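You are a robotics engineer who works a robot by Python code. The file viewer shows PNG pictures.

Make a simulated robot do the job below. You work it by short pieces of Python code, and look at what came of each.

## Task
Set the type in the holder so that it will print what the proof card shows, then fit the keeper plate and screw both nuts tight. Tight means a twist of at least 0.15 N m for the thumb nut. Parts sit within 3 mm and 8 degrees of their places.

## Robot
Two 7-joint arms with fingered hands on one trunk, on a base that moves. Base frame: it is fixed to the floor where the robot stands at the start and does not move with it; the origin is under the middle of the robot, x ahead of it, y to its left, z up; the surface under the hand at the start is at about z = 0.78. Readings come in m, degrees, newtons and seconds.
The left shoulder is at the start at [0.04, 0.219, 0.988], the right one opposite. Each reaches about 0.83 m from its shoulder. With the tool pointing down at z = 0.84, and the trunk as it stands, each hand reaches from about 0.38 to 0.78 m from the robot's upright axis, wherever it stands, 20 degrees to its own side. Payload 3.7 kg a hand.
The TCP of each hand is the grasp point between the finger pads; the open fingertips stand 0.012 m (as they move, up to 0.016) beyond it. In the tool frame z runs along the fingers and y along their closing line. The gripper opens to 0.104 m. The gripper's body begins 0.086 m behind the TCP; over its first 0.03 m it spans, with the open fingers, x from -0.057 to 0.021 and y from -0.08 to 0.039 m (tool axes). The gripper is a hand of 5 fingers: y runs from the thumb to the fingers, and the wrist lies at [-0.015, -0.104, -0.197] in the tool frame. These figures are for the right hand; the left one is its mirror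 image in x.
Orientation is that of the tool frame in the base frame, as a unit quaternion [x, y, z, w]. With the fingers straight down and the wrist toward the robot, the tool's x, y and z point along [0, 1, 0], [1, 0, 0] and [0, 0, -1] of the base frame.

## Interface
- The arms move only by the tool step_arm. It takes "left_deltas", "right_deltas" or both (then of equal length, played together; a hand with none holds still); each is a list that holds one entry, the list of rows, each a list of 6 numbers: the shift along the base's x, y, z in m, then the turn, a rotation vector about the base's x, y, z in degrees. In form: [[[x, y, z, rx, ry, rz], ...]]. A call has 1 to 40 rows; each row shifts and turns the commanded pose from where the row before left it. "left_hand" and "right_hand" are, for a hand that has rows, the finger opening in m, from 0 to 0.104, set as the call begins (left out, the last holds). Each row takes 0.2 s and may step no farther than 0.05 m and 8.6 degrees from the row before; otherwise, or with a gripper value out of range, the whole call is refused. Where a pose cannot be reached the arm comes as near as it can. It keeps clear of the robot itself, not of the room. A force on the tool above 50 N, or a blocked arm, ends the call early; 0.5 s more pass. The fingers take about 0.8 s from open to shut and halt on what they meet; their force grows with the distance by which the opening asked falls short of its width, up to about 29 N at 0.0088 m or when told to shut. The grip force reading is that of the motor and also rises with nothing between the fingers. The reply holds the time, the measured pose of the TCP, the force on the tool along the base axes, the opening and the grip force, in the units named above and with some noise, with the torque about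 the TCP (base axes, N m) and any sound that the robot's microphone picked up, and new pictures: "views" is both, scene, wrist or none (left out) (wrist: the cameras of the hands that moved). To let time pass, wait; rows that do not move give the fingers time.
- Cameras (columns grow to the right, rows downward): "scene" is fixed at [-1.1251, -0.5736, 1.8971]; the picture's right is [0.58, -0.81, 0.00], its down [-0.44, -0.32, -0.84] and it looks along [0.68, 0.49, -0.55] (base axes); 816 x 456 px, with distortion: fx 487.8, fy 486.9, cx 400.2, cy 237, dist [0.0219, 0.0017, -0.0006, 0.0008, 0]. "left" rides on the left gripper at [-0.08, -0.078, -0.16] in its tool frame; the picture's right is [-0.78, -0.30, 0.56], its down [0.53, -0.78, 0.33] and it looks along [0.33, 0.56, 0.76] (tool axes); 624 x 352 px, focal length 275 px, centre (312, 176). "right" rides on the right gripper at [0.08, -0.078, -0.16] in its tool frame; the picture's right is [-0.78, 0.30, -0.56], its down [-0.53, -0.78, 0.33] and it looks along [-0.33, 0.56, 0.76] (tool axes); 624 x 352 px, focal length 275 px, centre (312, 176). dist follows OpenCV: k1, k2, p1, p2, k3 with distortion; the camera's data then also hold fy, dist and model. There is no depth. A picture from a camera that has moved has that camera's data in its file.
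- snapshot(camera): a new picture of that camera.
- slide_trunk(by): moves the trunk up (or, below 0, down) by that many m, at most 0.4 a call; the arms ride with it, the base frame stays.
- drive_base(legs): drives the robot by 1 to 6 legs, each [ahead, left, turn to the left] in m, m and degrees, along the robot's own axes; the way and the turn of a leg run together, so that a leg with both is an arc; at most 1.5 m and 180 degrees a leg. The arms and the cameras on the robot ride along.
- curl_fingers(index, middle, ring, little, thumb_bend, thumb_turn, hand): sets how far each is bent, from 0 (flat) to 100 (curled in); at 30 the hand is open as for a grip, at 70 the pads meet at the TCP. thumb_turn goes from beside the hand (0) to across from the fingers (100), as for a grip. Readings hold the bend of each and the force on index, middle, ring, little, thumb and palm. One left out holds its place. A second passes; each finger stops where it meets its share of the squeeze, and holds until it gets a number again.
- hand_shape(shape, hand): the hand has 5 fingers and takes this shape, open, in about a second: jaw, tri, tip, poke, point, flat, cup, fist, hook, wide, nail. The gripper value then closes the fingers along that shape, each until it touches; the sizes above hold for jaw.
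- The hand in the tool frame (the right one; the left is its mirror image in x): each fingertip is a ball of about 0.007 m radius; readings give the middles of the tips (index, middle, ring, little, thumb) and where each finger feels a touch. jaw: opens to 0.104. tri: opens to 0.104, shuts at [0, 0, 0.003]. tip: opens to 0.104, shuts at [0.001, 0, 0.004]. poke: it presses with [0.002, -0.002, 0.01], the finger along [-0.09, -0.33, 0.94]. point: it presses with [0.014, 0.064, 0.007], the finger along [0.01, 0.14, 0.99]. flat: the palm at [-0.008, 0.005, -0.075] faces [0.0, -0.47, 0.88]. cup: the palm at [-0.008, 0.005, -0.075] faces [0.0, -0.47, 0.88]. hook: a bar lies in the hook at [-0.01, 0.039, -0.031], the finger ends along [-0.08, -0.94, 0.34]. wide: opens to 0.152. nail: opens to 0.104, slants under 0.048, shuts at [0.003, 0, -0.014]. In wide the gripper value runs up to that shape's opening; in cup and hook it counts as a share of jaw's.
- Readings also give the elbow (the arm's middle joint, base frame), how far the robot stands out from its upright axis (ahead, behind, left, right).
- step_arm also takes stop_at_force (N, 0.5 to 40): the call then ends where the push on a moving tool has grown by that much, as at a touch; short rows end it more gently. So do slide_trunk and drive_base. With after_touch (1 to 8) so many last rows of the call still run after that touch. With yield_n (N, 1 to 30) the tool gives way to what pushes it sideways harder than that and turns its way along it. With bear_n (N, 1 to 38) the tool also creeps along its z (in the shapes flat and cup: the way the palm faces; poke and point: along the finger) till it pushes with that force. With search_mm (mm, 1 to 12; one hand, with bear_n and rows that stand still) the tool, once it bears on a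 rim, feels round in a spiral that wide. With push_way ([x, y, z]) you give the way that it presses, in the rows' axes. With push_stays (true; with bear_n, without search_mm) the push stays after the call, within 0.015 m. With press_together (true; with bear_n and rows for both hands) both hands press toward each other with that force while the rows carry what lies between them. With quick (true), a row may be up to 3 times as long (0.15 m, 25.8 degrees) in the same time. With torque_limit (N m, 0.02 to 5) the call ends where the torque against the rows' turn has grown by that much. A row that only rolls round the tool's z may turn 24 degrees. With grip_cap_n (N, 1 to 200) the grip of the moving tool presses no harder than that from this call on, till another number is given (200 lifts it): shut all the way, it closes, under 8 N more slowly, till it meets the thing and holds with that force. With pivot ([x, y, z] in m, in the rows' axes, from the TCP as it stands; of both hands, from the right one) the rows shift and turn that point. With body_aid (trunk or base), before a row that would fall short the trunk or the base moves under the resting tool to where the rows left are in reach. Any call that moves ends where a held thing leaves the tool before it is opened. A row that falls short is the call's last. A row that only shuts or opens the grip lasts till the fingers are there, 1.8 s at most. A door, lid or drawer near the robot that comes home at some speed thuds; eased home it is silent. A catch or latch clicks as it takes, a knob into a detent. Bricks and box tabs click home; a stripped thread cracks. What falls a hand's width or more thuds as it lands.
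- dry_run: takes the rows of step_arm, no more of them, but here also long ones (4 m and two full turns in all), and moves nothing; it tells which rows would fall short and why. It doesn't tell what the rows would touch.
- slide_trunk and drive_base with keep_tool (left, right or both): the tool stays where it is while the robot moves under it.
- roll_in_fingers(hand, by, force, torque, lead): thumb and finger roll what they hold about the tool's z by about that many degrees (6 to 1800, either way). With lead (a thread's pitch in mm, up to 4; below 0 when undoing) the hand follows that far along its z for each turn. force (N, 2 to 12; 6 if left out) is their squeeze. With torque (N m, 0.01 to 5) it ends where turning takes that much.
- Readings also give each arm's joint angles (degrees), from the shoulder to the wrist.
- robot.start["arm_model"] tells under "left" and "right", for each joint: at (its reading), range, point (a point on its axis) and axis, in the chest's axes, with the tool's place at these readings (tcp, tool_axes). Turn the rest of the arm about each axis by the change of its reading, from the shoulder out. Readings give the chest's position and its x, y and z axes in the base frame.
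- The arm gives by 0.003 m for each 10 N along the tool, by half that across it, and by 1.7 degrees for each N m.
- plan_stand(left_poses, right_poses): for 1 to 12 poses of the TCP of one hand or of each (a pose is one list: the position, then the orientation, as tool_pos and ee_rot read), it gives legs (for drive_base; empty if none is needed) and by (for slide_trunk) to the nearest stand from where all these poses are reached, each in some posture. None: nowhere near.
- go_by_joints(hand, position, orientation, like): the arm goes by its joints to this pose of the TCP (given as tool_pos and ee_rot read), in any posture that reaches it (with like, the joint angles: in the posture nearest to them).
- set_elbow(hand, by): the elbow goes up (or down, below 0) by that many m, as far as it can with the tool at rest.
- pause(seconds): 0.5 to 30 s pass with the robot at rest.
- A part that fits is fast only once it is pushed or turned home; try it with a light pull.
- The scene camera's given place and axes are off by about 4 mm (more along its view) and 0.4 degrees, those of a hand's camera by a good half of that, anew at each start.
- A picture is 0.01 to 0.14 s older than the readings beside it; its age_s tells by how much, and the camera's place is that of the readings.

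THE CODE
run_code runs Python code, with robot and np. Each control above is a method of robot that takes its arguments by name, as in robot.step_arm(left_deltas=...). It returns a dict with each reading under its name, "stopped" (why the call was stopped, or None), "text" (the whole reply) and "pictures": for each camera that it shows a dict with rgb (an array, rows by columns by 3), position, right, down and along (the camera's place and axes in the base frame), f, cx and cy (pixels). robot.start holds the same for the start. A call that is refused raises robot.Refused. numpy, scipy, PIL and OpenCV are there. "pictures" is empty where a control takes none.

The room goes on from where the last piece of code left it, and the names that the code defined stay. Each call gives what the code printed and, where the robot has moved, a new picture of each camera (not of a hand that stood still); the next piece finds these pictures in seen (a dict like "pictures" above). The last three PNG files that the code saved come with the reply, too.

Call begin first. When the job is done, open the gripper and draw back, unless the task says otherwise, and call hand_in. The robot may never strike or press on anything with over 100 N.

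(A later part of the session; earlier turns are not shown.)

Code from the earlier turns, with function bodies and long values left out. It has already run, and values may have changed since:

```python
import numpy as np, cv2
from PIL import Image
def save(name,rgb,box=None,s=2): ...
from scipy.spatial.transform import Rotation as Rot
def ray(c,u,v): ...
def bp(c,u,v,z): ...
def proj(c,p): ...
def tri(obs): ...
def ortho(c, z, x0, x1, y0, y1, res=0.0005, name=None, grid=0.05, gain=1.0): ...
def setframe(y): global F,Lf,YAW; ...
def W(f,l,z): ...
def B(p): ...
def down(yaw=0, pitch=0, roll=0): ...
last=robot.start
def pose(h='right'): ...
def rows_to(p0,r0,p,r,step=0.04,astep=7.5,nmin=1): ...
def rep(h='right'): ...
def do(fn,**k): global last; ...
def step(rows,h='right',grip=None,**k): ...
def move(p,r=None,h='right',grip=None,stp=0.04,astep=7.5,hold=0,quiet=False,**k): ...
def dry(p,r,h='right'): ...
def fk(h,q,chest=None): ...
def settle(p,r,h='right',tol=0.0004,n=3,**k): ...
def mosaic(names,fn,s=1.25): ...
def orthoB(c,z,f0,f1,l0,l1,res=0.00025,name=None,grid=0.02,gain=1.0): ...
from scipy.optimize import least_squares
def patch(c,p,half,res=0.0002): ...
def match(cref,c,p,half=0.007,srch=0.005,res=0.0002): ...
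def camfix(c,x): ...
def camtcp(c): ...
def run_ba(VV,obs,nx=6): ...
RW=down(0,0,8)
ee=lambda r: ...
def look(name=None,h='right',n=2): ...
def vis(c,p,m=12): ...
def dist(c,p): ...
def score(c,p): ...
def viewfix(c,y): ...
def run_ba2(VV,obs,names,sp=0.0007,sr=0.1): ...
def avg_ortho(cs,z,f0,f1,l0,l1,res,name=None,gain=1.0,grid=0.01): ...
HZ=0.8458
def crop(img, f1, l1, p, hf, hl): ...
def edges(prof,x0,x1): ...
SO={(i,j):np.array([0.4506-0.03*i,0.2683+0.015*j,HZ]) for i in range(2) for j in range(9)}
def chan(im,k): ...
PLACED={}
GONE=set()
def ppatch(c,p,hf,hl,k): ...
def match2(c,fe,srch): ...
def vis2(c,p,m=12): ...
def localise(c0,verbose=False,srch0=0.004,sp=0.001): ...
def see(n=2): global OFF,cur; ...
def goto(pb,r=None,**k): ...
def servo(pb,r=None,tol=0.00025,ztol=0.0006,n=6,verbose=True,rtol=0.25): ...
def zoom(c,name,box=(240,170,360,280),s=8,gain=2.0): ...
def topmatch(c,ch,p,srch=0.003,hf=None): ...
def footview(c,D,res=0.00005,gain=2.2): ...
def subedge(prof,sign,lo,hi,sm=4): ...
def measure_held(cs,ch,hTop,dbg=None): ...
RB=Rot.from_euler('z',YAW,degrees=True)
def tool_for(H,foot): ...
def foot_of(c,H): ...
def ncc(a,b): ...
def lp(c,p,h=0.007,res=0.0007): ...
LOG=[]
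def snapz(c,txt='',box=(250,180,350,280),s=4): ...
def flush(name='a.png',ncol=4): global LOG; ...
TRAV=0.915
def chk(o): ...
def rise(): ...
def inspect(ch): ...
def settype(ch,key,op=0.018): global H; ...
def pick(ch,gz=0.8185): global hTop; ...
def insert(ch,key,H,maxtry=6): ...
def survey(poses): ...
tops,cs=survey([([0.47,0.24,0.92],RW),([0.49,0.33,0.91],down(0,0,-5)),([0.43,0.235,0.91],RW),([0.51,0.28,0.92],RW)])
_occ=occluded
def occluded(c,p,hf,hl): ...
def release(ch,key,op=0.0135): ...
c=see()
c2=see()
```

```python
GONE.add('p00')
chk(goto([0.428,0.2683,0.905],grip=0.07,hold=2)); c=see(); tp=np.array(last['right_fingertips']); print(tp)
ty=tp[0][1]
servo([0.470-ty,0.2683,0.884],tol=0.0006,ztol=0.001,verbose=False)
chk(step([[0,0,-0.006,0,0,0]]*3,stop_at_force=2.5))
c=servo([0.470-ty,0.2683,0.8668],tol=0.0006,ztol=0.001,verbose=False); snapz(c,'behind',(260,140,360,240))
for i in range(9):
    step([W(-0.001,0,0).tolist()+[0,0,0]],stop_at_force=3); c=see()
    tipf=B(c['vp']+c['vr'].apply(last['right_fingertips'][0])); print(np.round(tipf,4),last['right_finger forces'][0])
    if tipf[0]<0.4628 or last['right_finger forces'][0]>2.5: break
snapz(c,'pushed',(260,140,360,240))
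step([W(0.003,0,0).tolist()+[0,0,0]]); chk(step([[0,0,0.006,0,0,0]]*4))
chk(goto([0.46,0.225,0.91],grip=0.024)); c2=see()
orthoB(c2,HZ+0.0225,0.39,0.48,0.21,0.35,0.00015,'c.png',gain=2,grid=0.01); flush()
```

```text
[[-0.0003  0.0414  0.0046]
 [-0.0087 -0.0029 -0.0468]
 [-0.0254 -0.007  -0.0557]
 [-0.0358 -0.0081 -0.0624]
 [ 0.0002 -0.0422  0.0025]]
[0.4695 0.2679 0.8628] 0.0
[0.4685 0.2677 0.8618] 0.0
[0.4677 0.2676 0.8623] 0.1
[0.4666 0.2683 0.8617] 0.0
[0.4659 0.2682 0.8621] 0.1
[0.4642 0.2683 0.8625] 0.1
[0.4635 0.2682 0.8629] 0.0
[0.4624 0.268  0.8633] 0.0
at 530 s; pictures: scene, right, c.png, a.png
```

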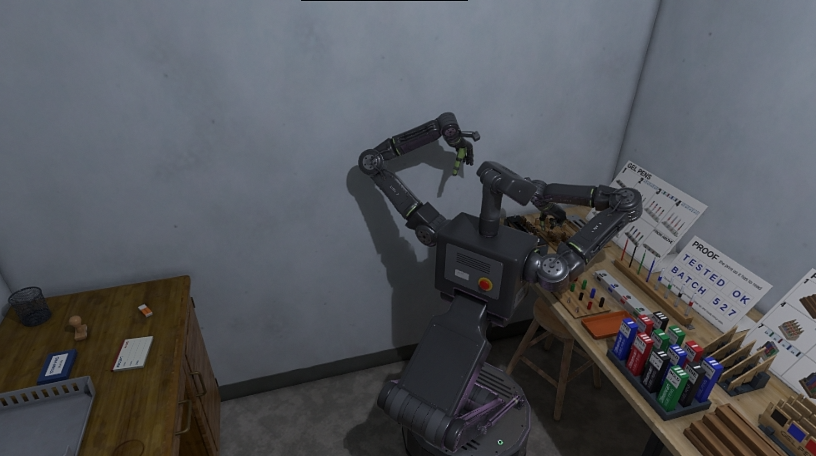

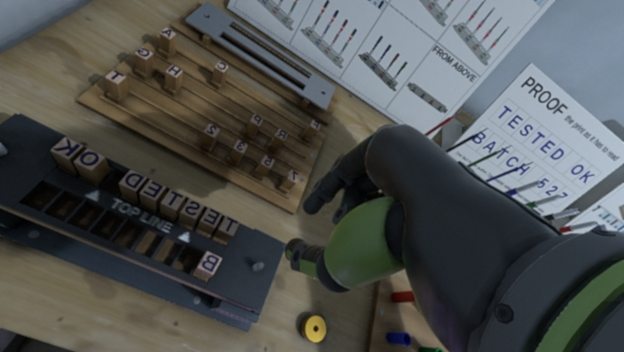

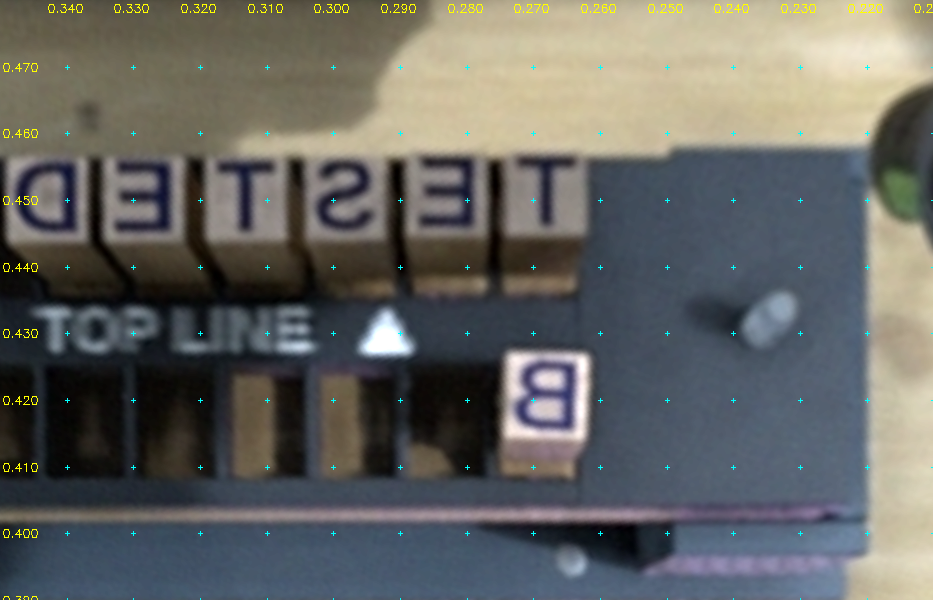

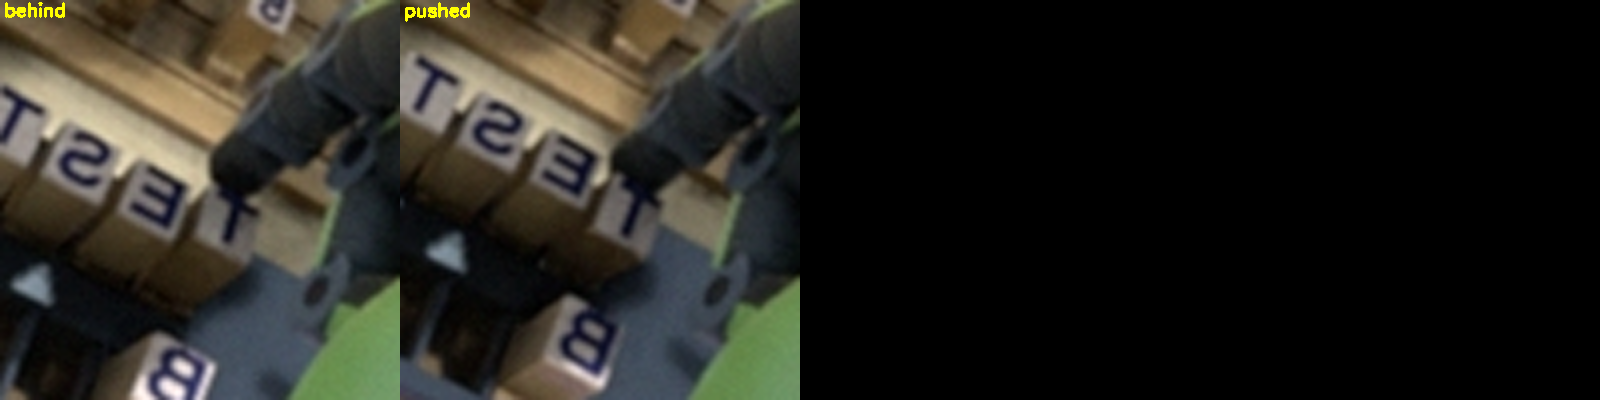

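```python
def farcheck():
    c=cur; out=[]
    for k in tops:
        if vis2(c,tops[k],6):
            q,sc=topmatch(c,PLACED[k],tops[k],srch=0.005); out.append((k[1],None if q is None else np.round((q-tops[k])[:2]*1000,1).tolist()))
    print('  far row',out)
try:
    settype('A',(1,1),op=0.0135); farcheck()
finally: flush()
```

```text
pick A seen off [-0.2 -0.6] sc 0.74 n 5
  grip e [ 0.   0.4 -0.2] forces 4.8 4.6 tip gap 0.0250 hTop 0.0021 n 8
  held A top [ 0.2 -1. ] foot [-0.8   0.21] yaw e/t 1.4 0.0 tilt [ 1.8 -2.2] sc 0.92 resid 0.04
  try 0 n 33 [[0.2, -0.2, 1.0], [0.6, -0.0, -0.5, -0.15], [0.5, -0.0, -3.4, 0.22], [-0.3, 0.7, -6.8, 0.0], [0.0, 0.5, -9.2, 1.61]]
  released sh 0.1 0.3 0.1 tips [0.0012, 0.0134, 0.0036] [-0.0002, -0.0143, 0.0037] 
  placed A None sc 0.00
  took 71 s
Traceback (most recent call last):
  File "code46", line 9, in <module>
    settype('A',(1,1),op=0.0135); farcheck()
    ~~~~~~~^^^^^^^^^^^^^^^^^^^^^
  File "code36", line 81, in settype
    pick(ch); H=inspect(ch); insert(ch,key,H); release(ch,key,op)
                                               ~~~~~~~^^^^^^^^^^^
  File "code43", line 17, in release
    if q is None or np.abs((q-so)[:2]).max()>0.0015: raise RuntimeError('check placed type')
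                                                     ^^^^^^^^^^^^^^^^^^^^^^^^^^^^^^^^^^^^^^^
RuntimeError: check placed type
at 564 s; pictures: scene, right, a.png
```

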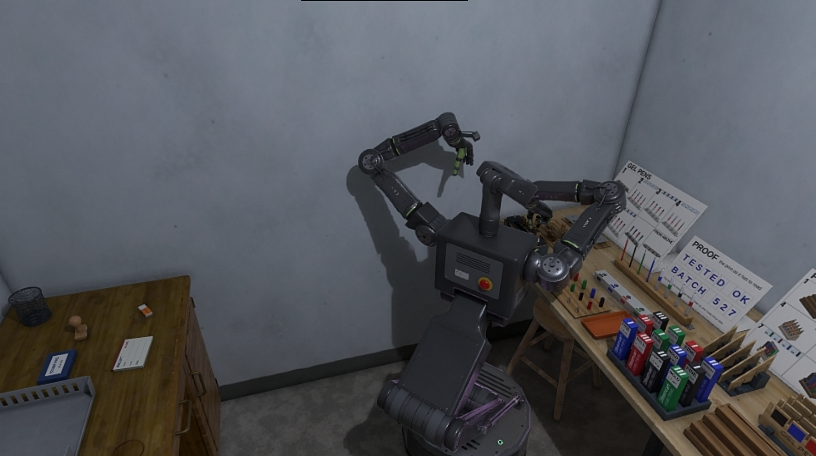

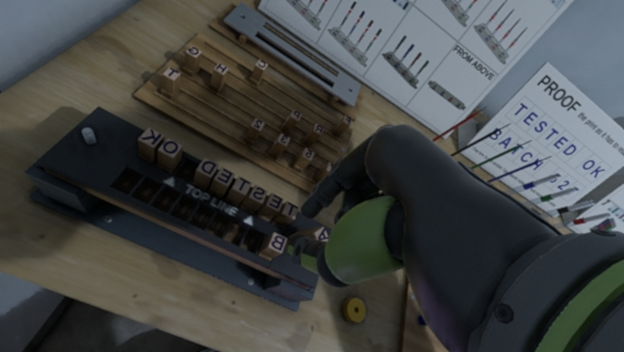

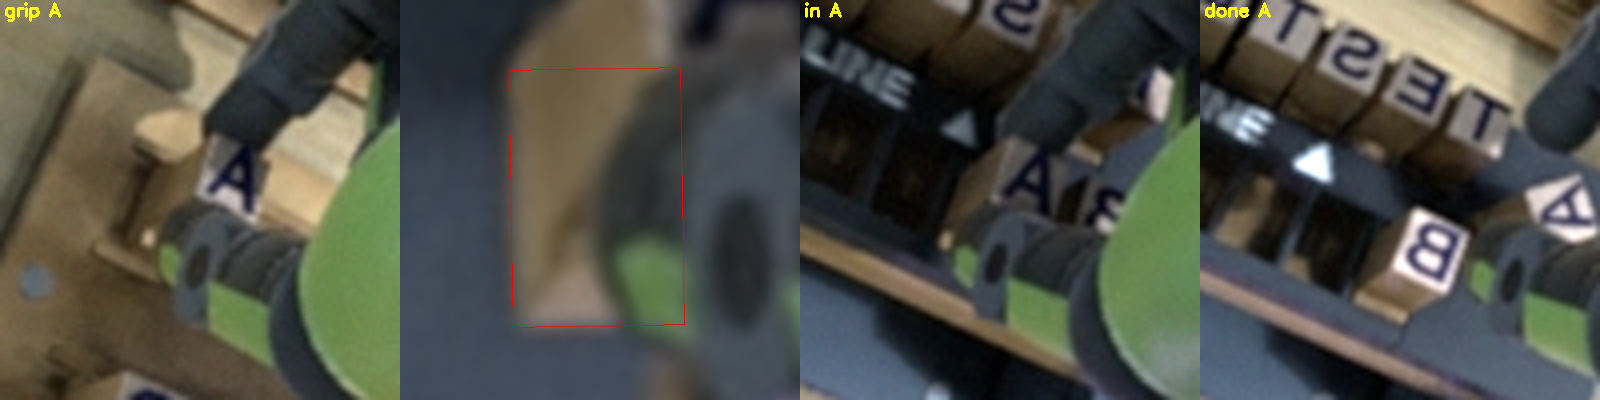

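```python
PLACED.pop((1,1))
print(last['right_fingertips'],last['right_finger forces'],last['text'][-400:])
chk(step([[0,0,0.01,0,0,0]]*2)); 
chk(goto([0.46,0.20,0.925],grip=0.024)); c1=see()
zoom(c1,'a.png',(150,170,310,320),7,2.2)
chk(goto([0.43,0.21,0.925],down(0,0,-5))); c2=see()
zoom(c2,'b.png',(150,130,310,280),7,2.2)
Image.fromarray(np.hstack([orthoB(c,HZ+0.032,0.39,0.48,0.20,0.31,0.00015,gain=2,grid=0.01) for c in (c1,c2)])).save('c.png')
```

```text
[[0.0014, 0.0141, 0.0034], [-0.0092, -0.0043, -0.0508], [-0.0254, -0.0061, -0.0574], [-0.0364, -0.0098, -0.063], [-0.0002, -0.015, 0.0026]] [0.1, 0.0, 0.0, 0.1, 0.0, 0.0] 4.3, -99.1, 114.2, -93.4, 98.8, -43.6]
right_elbow: [0.3956, -0.3153, 1.1518]
right joints allow a turn about the tool's z of: [260.0, -100.0]
trunk travel left (down, up): [-0.225, 0.246]
robot x, y, heading: [0.0876, -0.0361, 0.4]
stands out: [0.448, 0.428, 0.551, 0.337]
chest position: [0.0877, -0.0361, 0.9897]
chest axes: [[1.0, 0.0018, -0.0002], [-0.0018, 1.0, -0.0013], [0.0002, 0.0013, 1.0]]
at 568 s; pictures: scene, right, a.png, b.png, c.png
```

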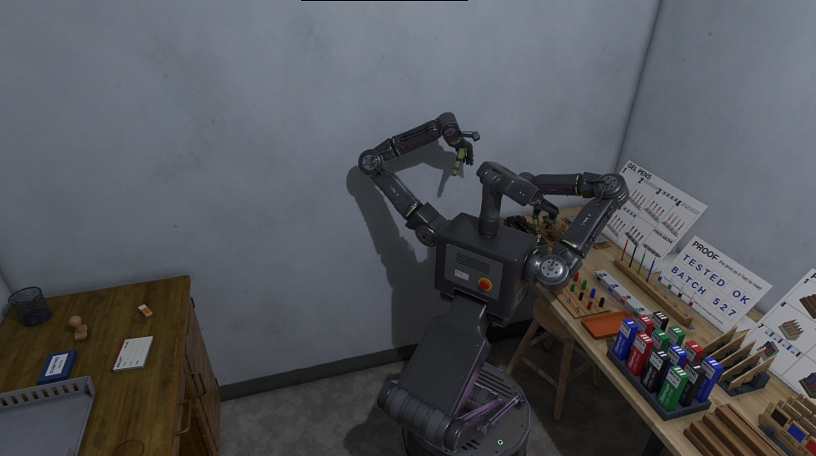

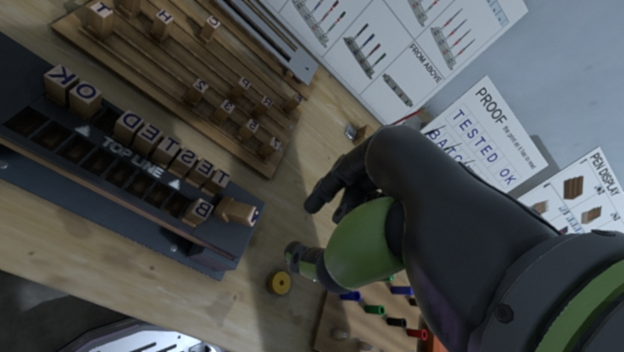

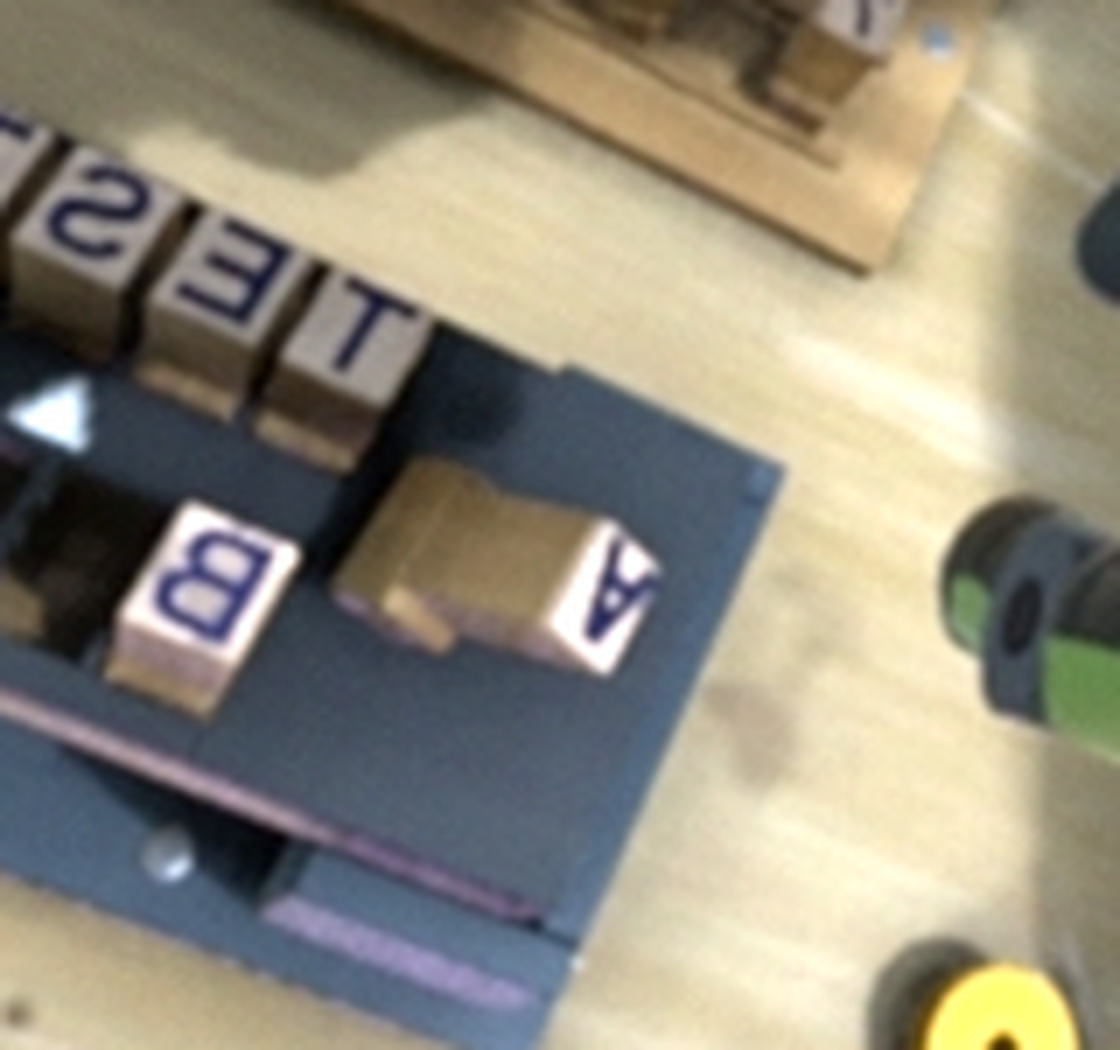

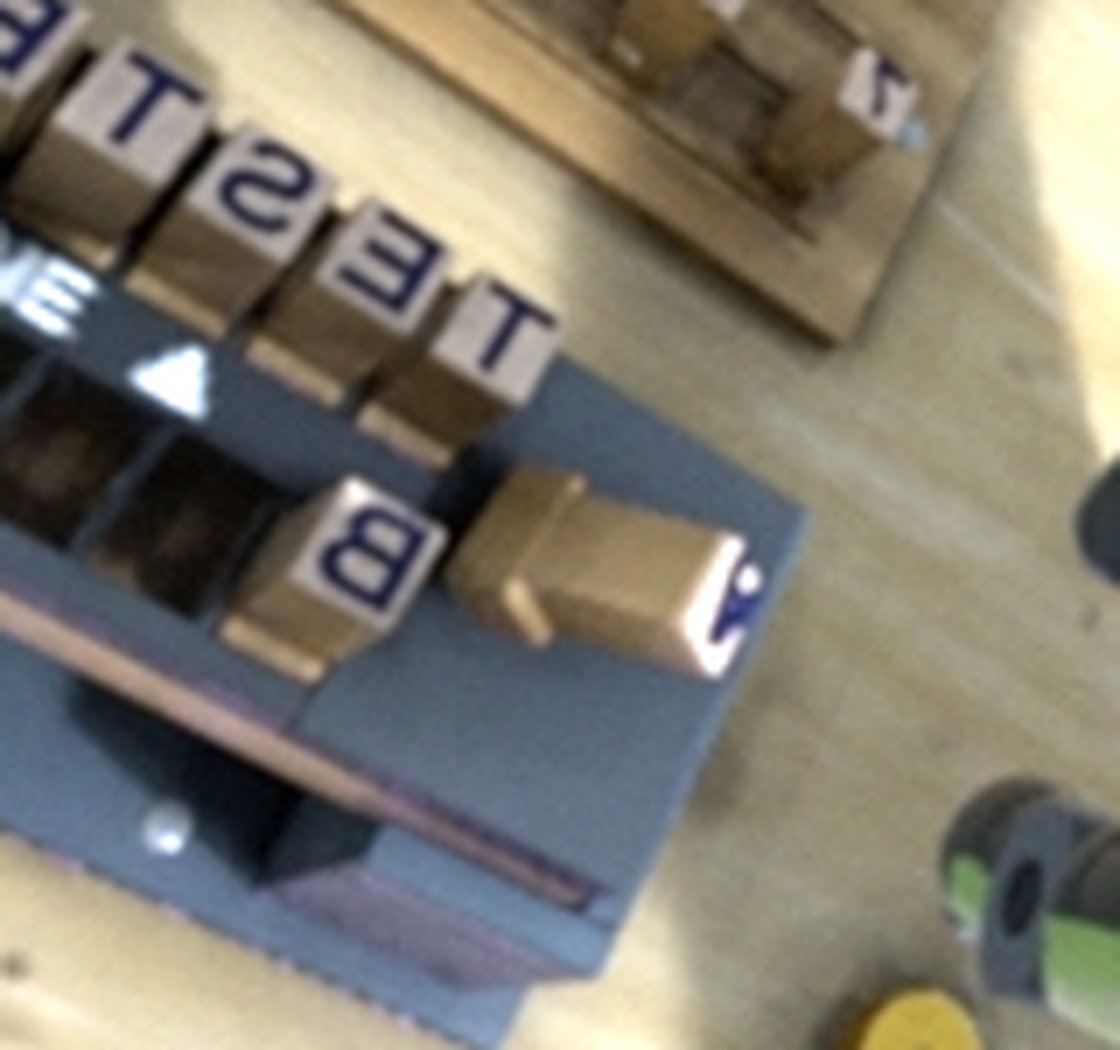

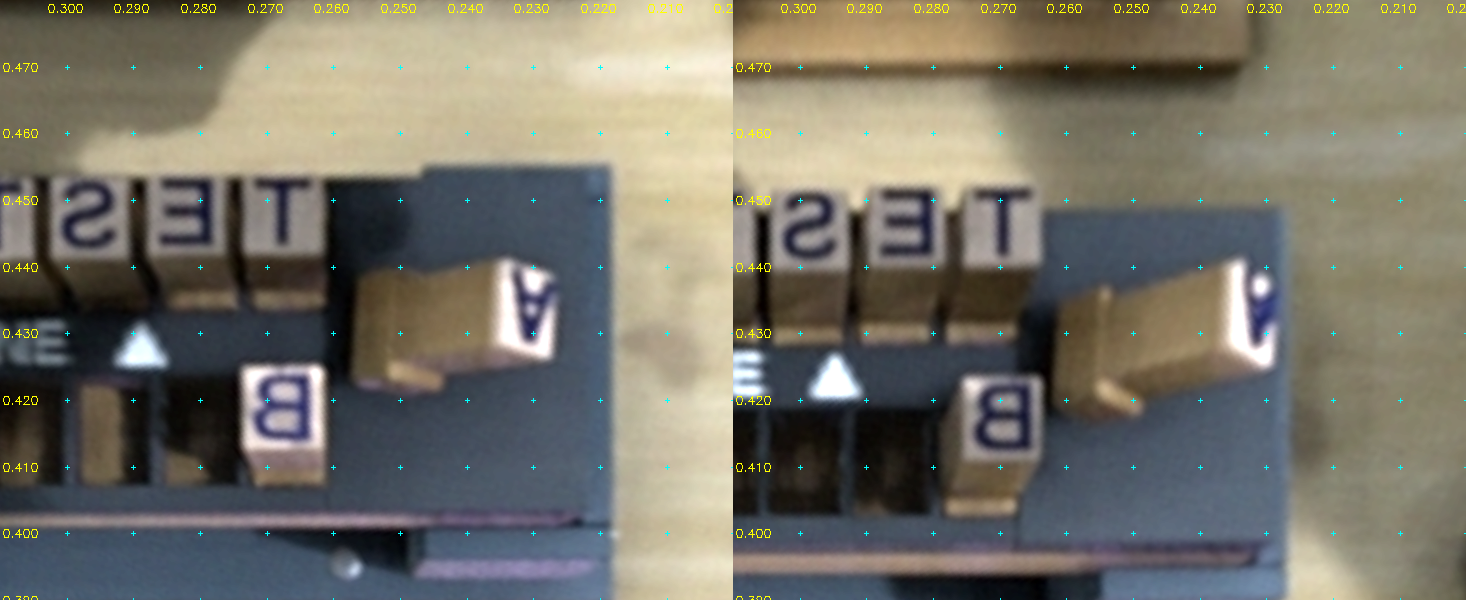

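```python
M=np.array([(6.5,6,32),(6.5,-6,32),(-6.5,-6,32),(-6.5,6,32),(-9,6,0),(9,6,0),(-9,6,9.7),(-9,-6,9.7)])/1000
u1=(np.array([(607,520),(660,572),(607,673),(549,632),(333,590),(420,458),(386,597),(447,652)]))/7+[150,170]-0.5
u2=(np.array([(735,535),(765,578),(715,678),(682,635),(447,570),(520,468),(507,585),(545,643)]))/7+[150,130]-0.5
def resA(x):
    Pb=Rot.from_rotvec(x[3:]).apply(M)+x[:3]; Pw=RB.apply(Pb)
    return np.r_[(proj(c1,Pw)-u1).ravel(),(proj(c2,Pw)-u2).ravel()]
sA=least_squares(resA,[0.435,0.25,0.85,0.7,0,0]); print(np.round(sA.fun,1))
RA=Rot.from_rotvec(sA.x[3:]); pA=sA.x[:3]; print(pA,RA.as_euler('ZXY',degrees=True)); print(np.round(RA.apply(M)+pA,4))
print('top',pA+RA.apply([0,0,0.032]),'lowest',pA+RA.apply([0,-0.006,0]),c1['n'],c2['n'])
```

```text
[ 0.2 -0.1  0.1 -0.4 -0.4  0.2 -0.2 -0.8 -0.3 -0.4 -0.2 -1.   0.6  1.2
  0.4 -0.1  0.1  0.  -0.4  1.4 -0.4 -0.   0.  -1.2 -0.6  0.7  0.5 -1.7
  0.4  1.5  0.1  0.5]
[0.43681863 0.25191887 0.8491343 ] [-2.1738078  42.28431576 -2.12829689]
[[0.4415 0.2345 0.877 ]
 [0.4411 0.2256 0.8689]
 [0.4282 0.2264 0.8686]
 [0.4285 0.2353 0.8767]
 [0.428  0.2569 0.8529]
 [0.446  0.2558 0.8534]
 [0.4274 0.2504 0.8601]
 [0.4271 0.2415 0.852 ]]
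top [0.43481501 0.23046436 0.87279206] lowest [0.43665026 0.24748317 0.84509744] 44 27
at 568 s; pictures: none, as the robot has not moved
```

```python
rA=RB*RA*RB.inv()*RW
axA=RA.apply([0,0,1]); gA=pA+axA*(0.032-0.0025)
print(B(rA.apply([0,0,1])),gA)
o=dry(W(*(gA+axA*0.05)),rA)
if 'every row' in o['text']:
    chk(goto(gA+axA*0.05+[0,0,0.01],rA,grip=0.027)); c=see(); rep(); print(c['n'],last['right_joint angles'])
    c=servo(gA+axA*0.019,rA,tol=0.0008,ztol=0.001,n=5)
    zoom(c,'a.png',(220,150,360,290),7,2.2)
```

```text
[ 0.06590939  0.76681689 -0.63847303] [0.43497154 0.2321405  0.87094379]
right hand would fall short: row 6, 7, 8 (row 6: joint 4 at its end (1 is at the shoulder); short by 0.002 m and 3.0 degrees; the last pose is in reach with the trunk moved by -0.15 m; with body_aid the robot looks for a place from which the rows are in reach)
right fingertips at the last pose, as now bent (base frame): [[0.476, -0.122, 0.905], [0.429, -0.14, 0.93], [0.416, -0.15, 0.923], [0.406, -0.158, 0.919], [0.447, -0.097, 0.905]]
at 568 s; pictures: scene
```

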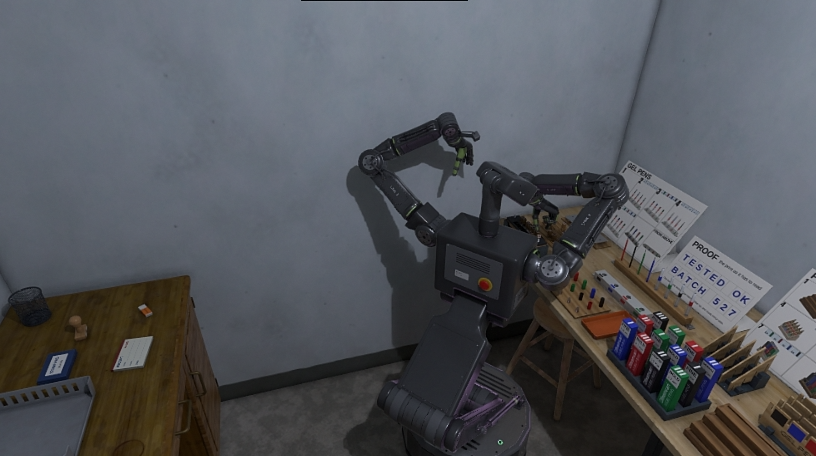

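```python
ballA=pA+axA*(0.032-0.006)
for dr in (-8,-14,-20):
    rA=RB*RA*RB.inv()*down(0,0,8+dr); zt=B(rA.apply([0,0,1])); g=ballA-zt*0.0035
    p0,r0=pose()
    rows=rows_to(p0,r0,W(*(g+[0,-0.01,0.04])),rA)+[list(W(0,0.005,-0.02))+[0,0,0]]*2
    print(dr,robot.dry_run(right_deltas=[rows])['text'][:200])
```

```text
-8 every row is in reach
right fingertips at the last pose, as now bent (base frame): [[0.499, -0.098, 0.868], [0.455, -0.113, 0.899], [0.44, -0.124, 0.894], [0.43, -0.132, 0.892], [0.47, -0.073, 0.867]]
-14 every row is in reach
right fingertips at the last pose, as now bent (base frame): [[0.499, -0.098, 0.867], [0.457, -0.111, 0.902], [0.442, -0.121, 0.899], [0.432, -0.13, 0.898], [0.47, -0.073, 0.867]
-20 every row is in reach
right fingertips at the last pose, as now bent (base frame): [[0.499, -0.099, 0.867], [0.46, -0.108, 0.906], [0.445, -0.119, 0.905], [0.435, -0.127, 0.905], [0.47, -0.073, 0.867]
at 568 s; pictures: scene
```

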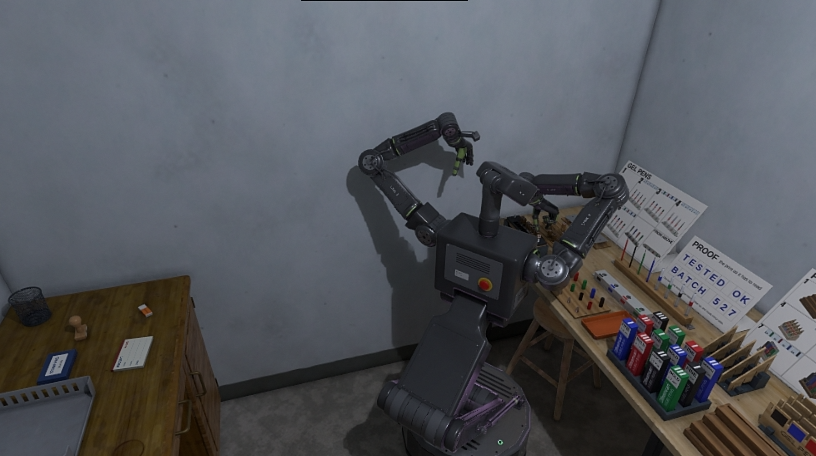

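```python
RU=down(0,0,-2)
rA=RB*RA*RB.inv()*RU; zt=B(rA.apply([0,0,1])); g=ballA-zt*0.0035+[0.0003,0,0]
chk(goto(g+[0,-0.005,0.04],rA,grip=0.027)); c=see(); rep(); print(c['n'],last['right_joint angles'])
c=servo(g+[0,-0.002,0.02],rA,tol=0.0008,ztol=0.001,n=5)
zoom(c,'a.png',(220,150,360,290),7,2.2)
```

```text
t=570.2 right B [0.4337 0.2266 0.9098] F [0.  0.1 0.7] w 0.027 g 0.2 elbowB [ 0.524 -0.083  1.164] stop: None
35 [128.3, 27.5, -107.7, 142.8, -117.0, 88.1, -7.2]
  servo 0 n 35 px 0.25 e [  1.04   4.55 -19.26] r [ 0.26 -0.19  0.28]
  servo 1 n 35 px 0.23 e [-0.3  -1.08  1.84] r [0.04 0.24 0.28]
  servo 2 n 36 px 0.24 e [-0.09  0.84 -0.19] r [ 0.09  0.23 -0.22]
  servo 3 n 31 px 0.23 e [ 0.18 -0.08 -0.14] r [-0.28 -0.05 -0.2 ]
at 574 s; pictures: scene, right, a.png
```

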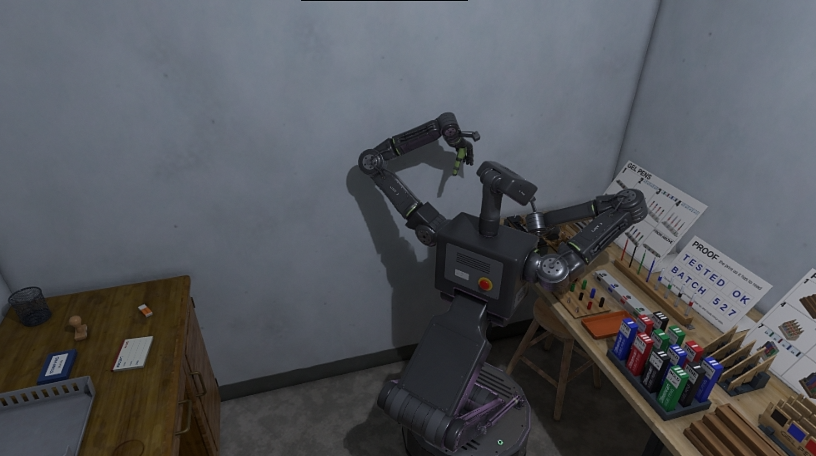

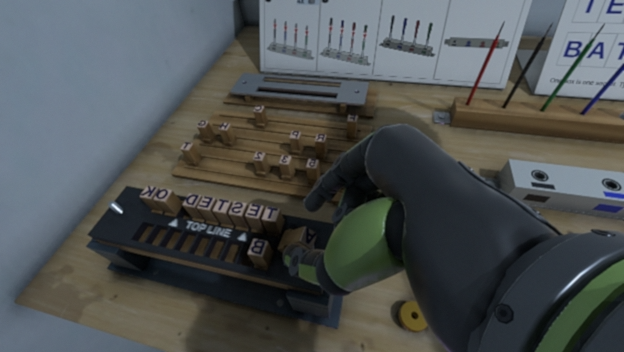

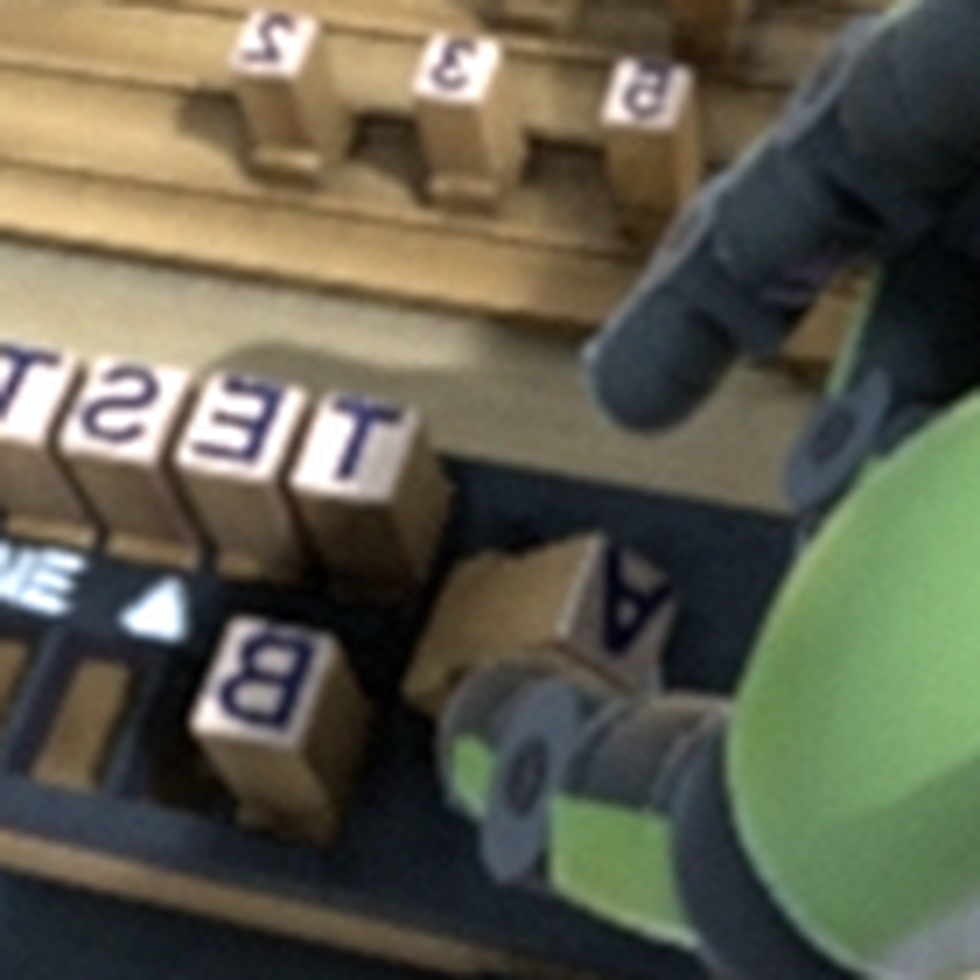

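```python
print(np.round((proj(c,RB.apply(RA.apply(M)+pA))+0.5-[220,150])*7))
chk(step([list(W(0,0.001,-0.0095))+[0,0,0]]*2,stop_at_force=2.5))
c=servo(g,rA,tol=0.0006,ztol=0.0008,n=5); print(last['right_joint angles'])
zoom(c,'a.png',(220,150,360,290),7,2.2)
```

```text
[[599. 532.]
 [681. 583.]
 [647. 690.]
 [561. 639.]
 [405. 695.]
 [459. 560.]
 [447. 686.]
 [529. 732.]]
  servo 0 n 33 px 0.24 e [ 0.87 -0.11 -1.11] r [-0.29 -0.02 -0.21]
  servo 1 n 35 px 0.27 e [-0.62 -0.03  0.35] r [ 0.11 -0.46  0.29]
  servo 2 n 33 px 0.24 e [ 0.63 -0.34 -0.69] r [ 0.26  0.27 -0.23]
  servo 3 n 32 px 0.24 e [-0.73 -0.27  0.58] r [-0.1  -0.03  0.27]
  servo 4 n 32 px 0.21 e [0.7  0.23 0.06] r [ 0.   -0.03 -0.22]
[123.2, 24.4, -113.2, 143.3, -125.7, 88.4, -1.9]
at 580 s; pictures: scene, right, a.png
```

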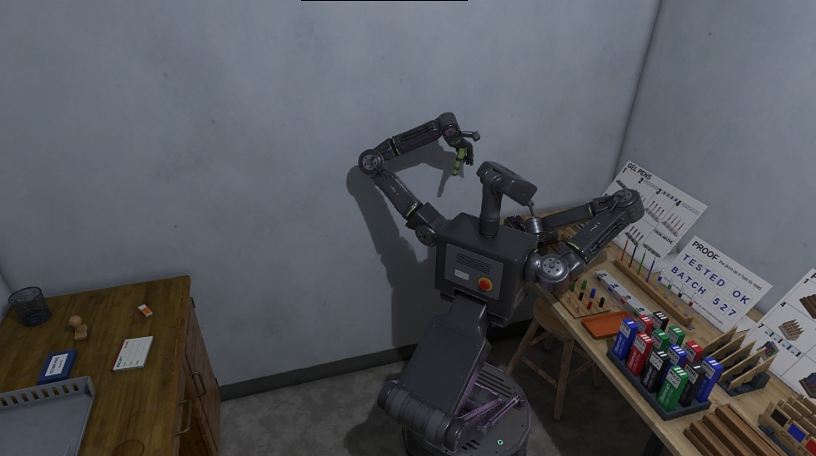

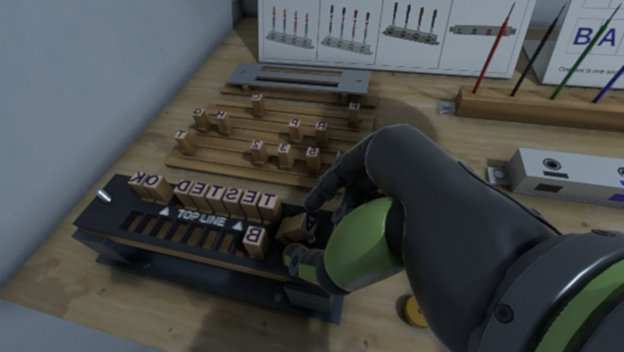

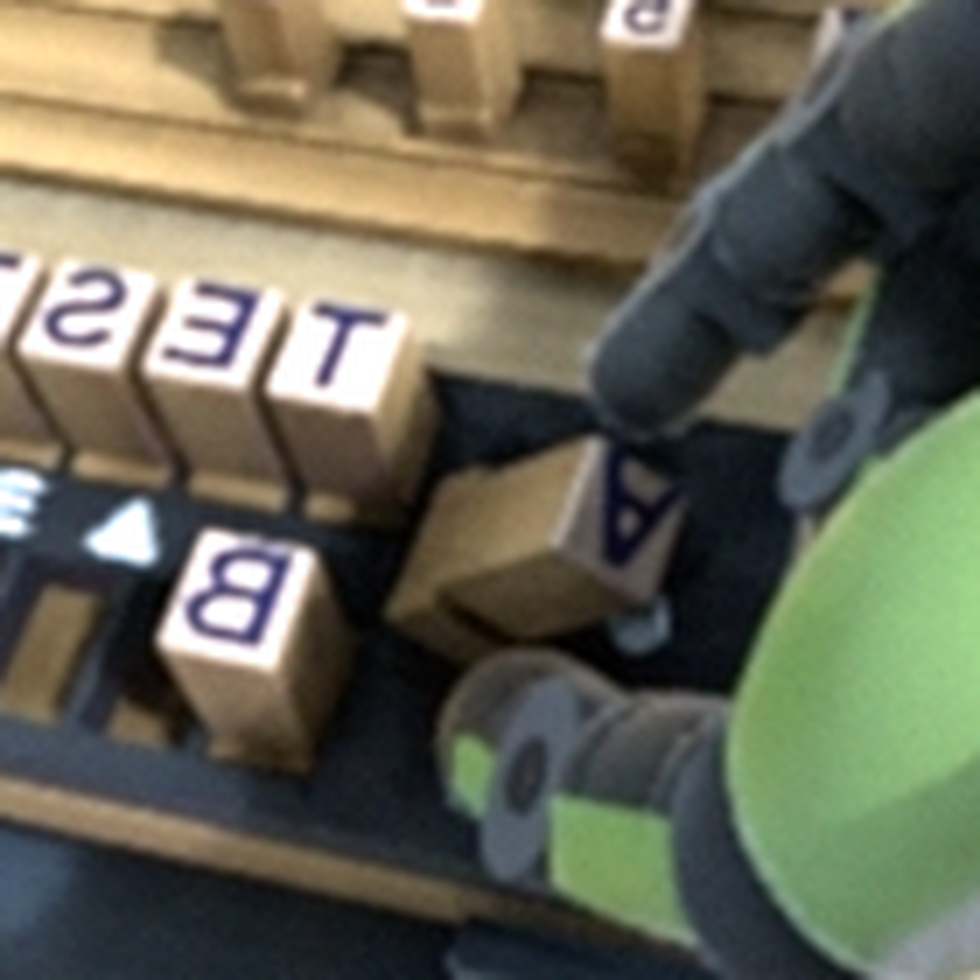

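```python
step([[0]*6],grip=0.0,grip_cap_n=6); c=see(); snapz(c,'grip A'); ff=last['right_finger forces']; tp=last['right_fingertips']
print(ff,tp[0],tp[4],last.get('right_touch'))
assert min(ff[0],ff[4])>3.5 and tp[0][1]-tp[4][1]>0.02
hTop=float((pA+axA*0.032-B(c['vp']))@axA); print('hTop',hTop)
chk(step([[0,0,0.004,0,0,0]]*4+[[0,0,0.01,0,0,0]]*3)); c=see(); snapz(c,'lifted')
chk(goto([0.437,0.25,0.92],RU)); c=see(); snapz(c,'upright')
chk(goto([0.43,0.408,TRAV],RU)); chk(goto([0.43,0.408,0.906],RU))
H=measure_held([see(1),see(1)],'A',hTop,True); LOG.append(cv2.resize(H['im'][60:620],(400,400))); flush()
```

```text
[5.7, 0.1, 0.0, 0.0, 5.8, 0.0] [0.0014, 0.0096, 0.0039] [0.0002, -0.0119, 0.0033] [[0.0011, 0.0066, 0.0047], None, None, None, [0.0001, -0.0066, 0.0025]]
hTop 0.002218997256071143
  held A top [-3.6 -3.8] foot [-1.32  1.11] yaw e/t 1.2 -10.0 tilt [-4.  -8.7] sc 0.42 resid 0.04
at 589 s; pictures: scene, right, a.png
```

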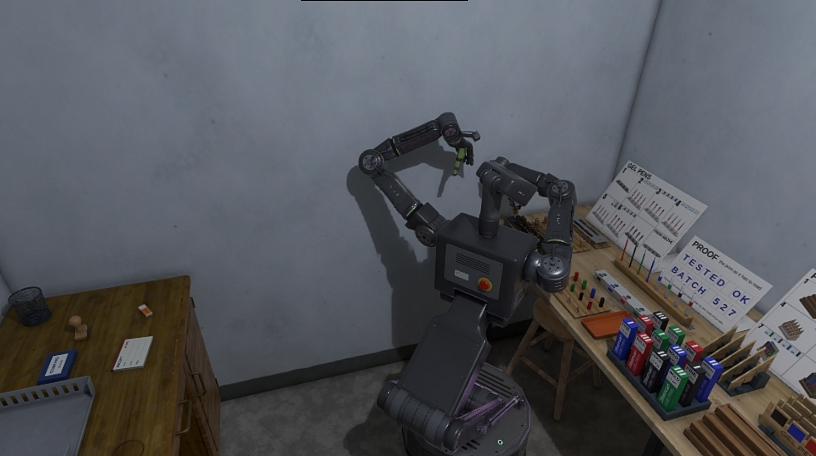

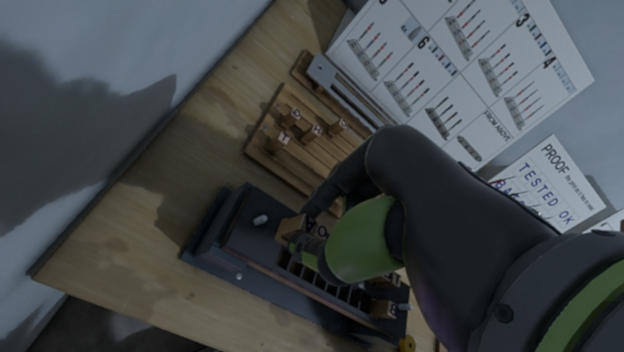

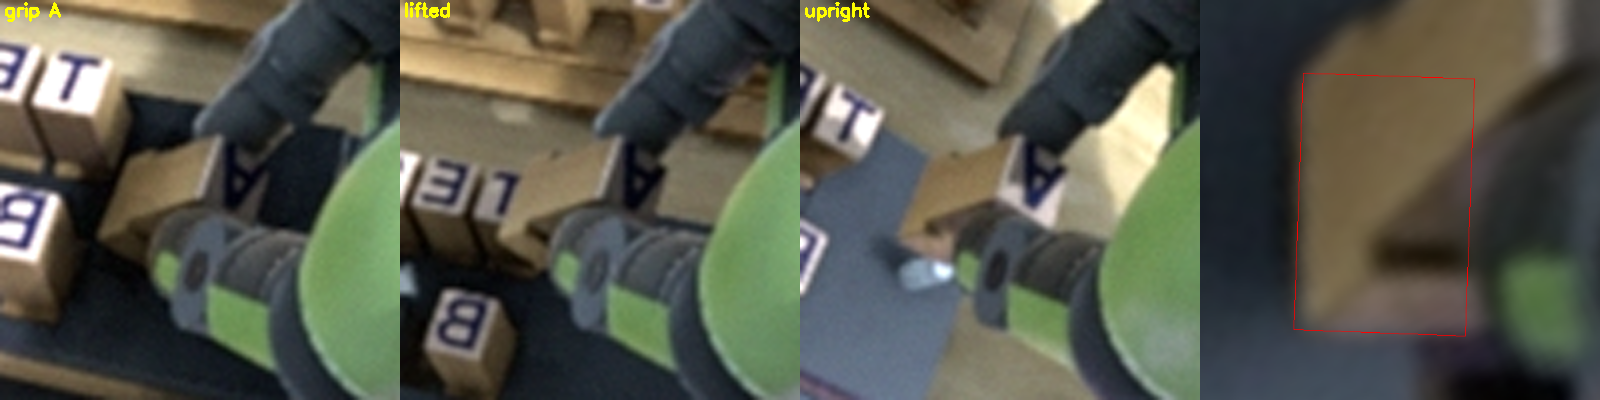

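```python
c=see(); b=B(c['vp']); print(b)
im1=orthoB(c,b[2]+hTop,b[0]-0.016,b[0]+0.016,b[1]-0.018,b[1]+0.014,0.00005,grid=0,gain=3)
cv2.drawMarker(im1,(280,320),(255,0,0),cv2.MARKER_CROSS,20,1)
im2=cv2.resize(np.clip(c['rgb'][200:264,264:328]*3.,0,255).astype(np.uint8),(640,640),interpolation=cv2.INTER_CUBIC)
Image.fromarray(np.hstack([im1,im2])).save('a.png')
```

```text
[0.42900712 0.40971109 0.90517276]
at 590 s; pictures: scene, a.png
```

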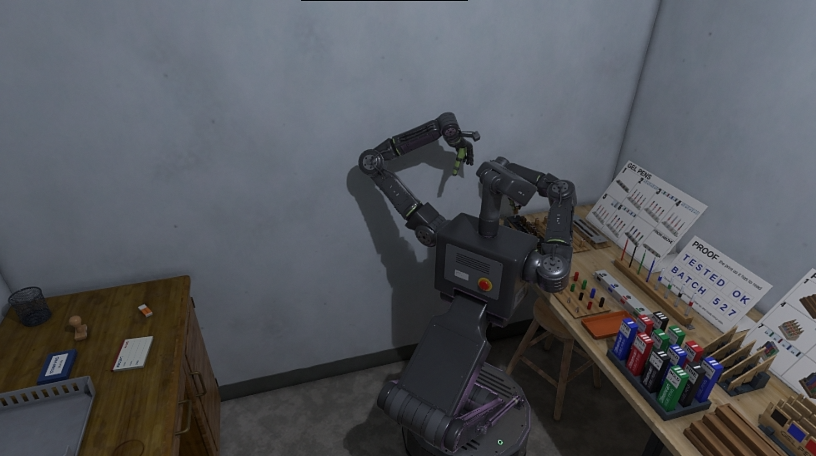

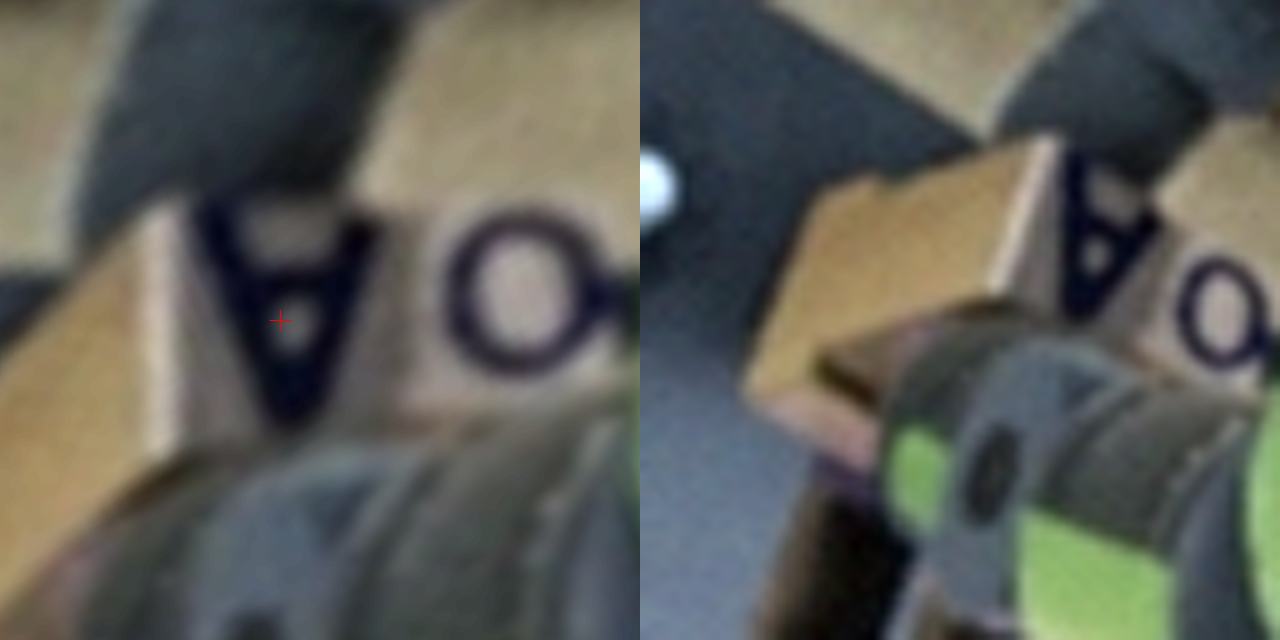

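```python
chk(goto([0.44,0.40,0.92],RU)); chk(goto([0.52,0.17,0.92],RU)); c=see(); print(c['n'],last['right_joint angles'])
save('a.png',np.clip(c['rgb']*1.6,0,255).astype(np.uint8),None,2)
for sg in (-1,):
    rows=[[0,0,0,0,0,sg*7.5]]*24+[[0,0,-0.037,0,0,0]]*3
    print(robot.dry_run(right_deltas=[rows])['text'])
for sg in (-1,1):
    rows=[[0,0,0,0,0,sg*7.5]]*12+[[0,0,-0.037,0,0,0]]*3
    print(robot.dry_run(right_deltas=[rows])['text'])
```

```text
10 [127.6, 32.9, -105.5, 117.7, -91.8, 100.3, -64.7]
every row is in reach
right fingertips at the last pose, as now bent (base frame): [[0.504, -0.182, 0.806], [0.517, -0.184, 0.869], [0.529, -0.172, 0.877], [0.538, -0.164, 0.882], [0.523, -0.195, 0.807]]
every row is in reach
right fingertips at the last pose, as now bent (base frame): [[0.506, -0.196, 0.806], [0.509, -0.182, 0.869], [0.497, -0.17, 0.877], [0.488, -0.162, 0.882], [0.519, -0.177, 0.807]]
every row is in reach
right fingertips at the last pose, as now bent (base frame): [[0.518, -0.179, 0.806], [0.515, -0.193, 0.869], [0.527, -0.205, 0.877], [0.536, -0.213, 0.882], [0.505, -0.199, 0.807]]
at 593 s; pictures: scene, right, a.png
```

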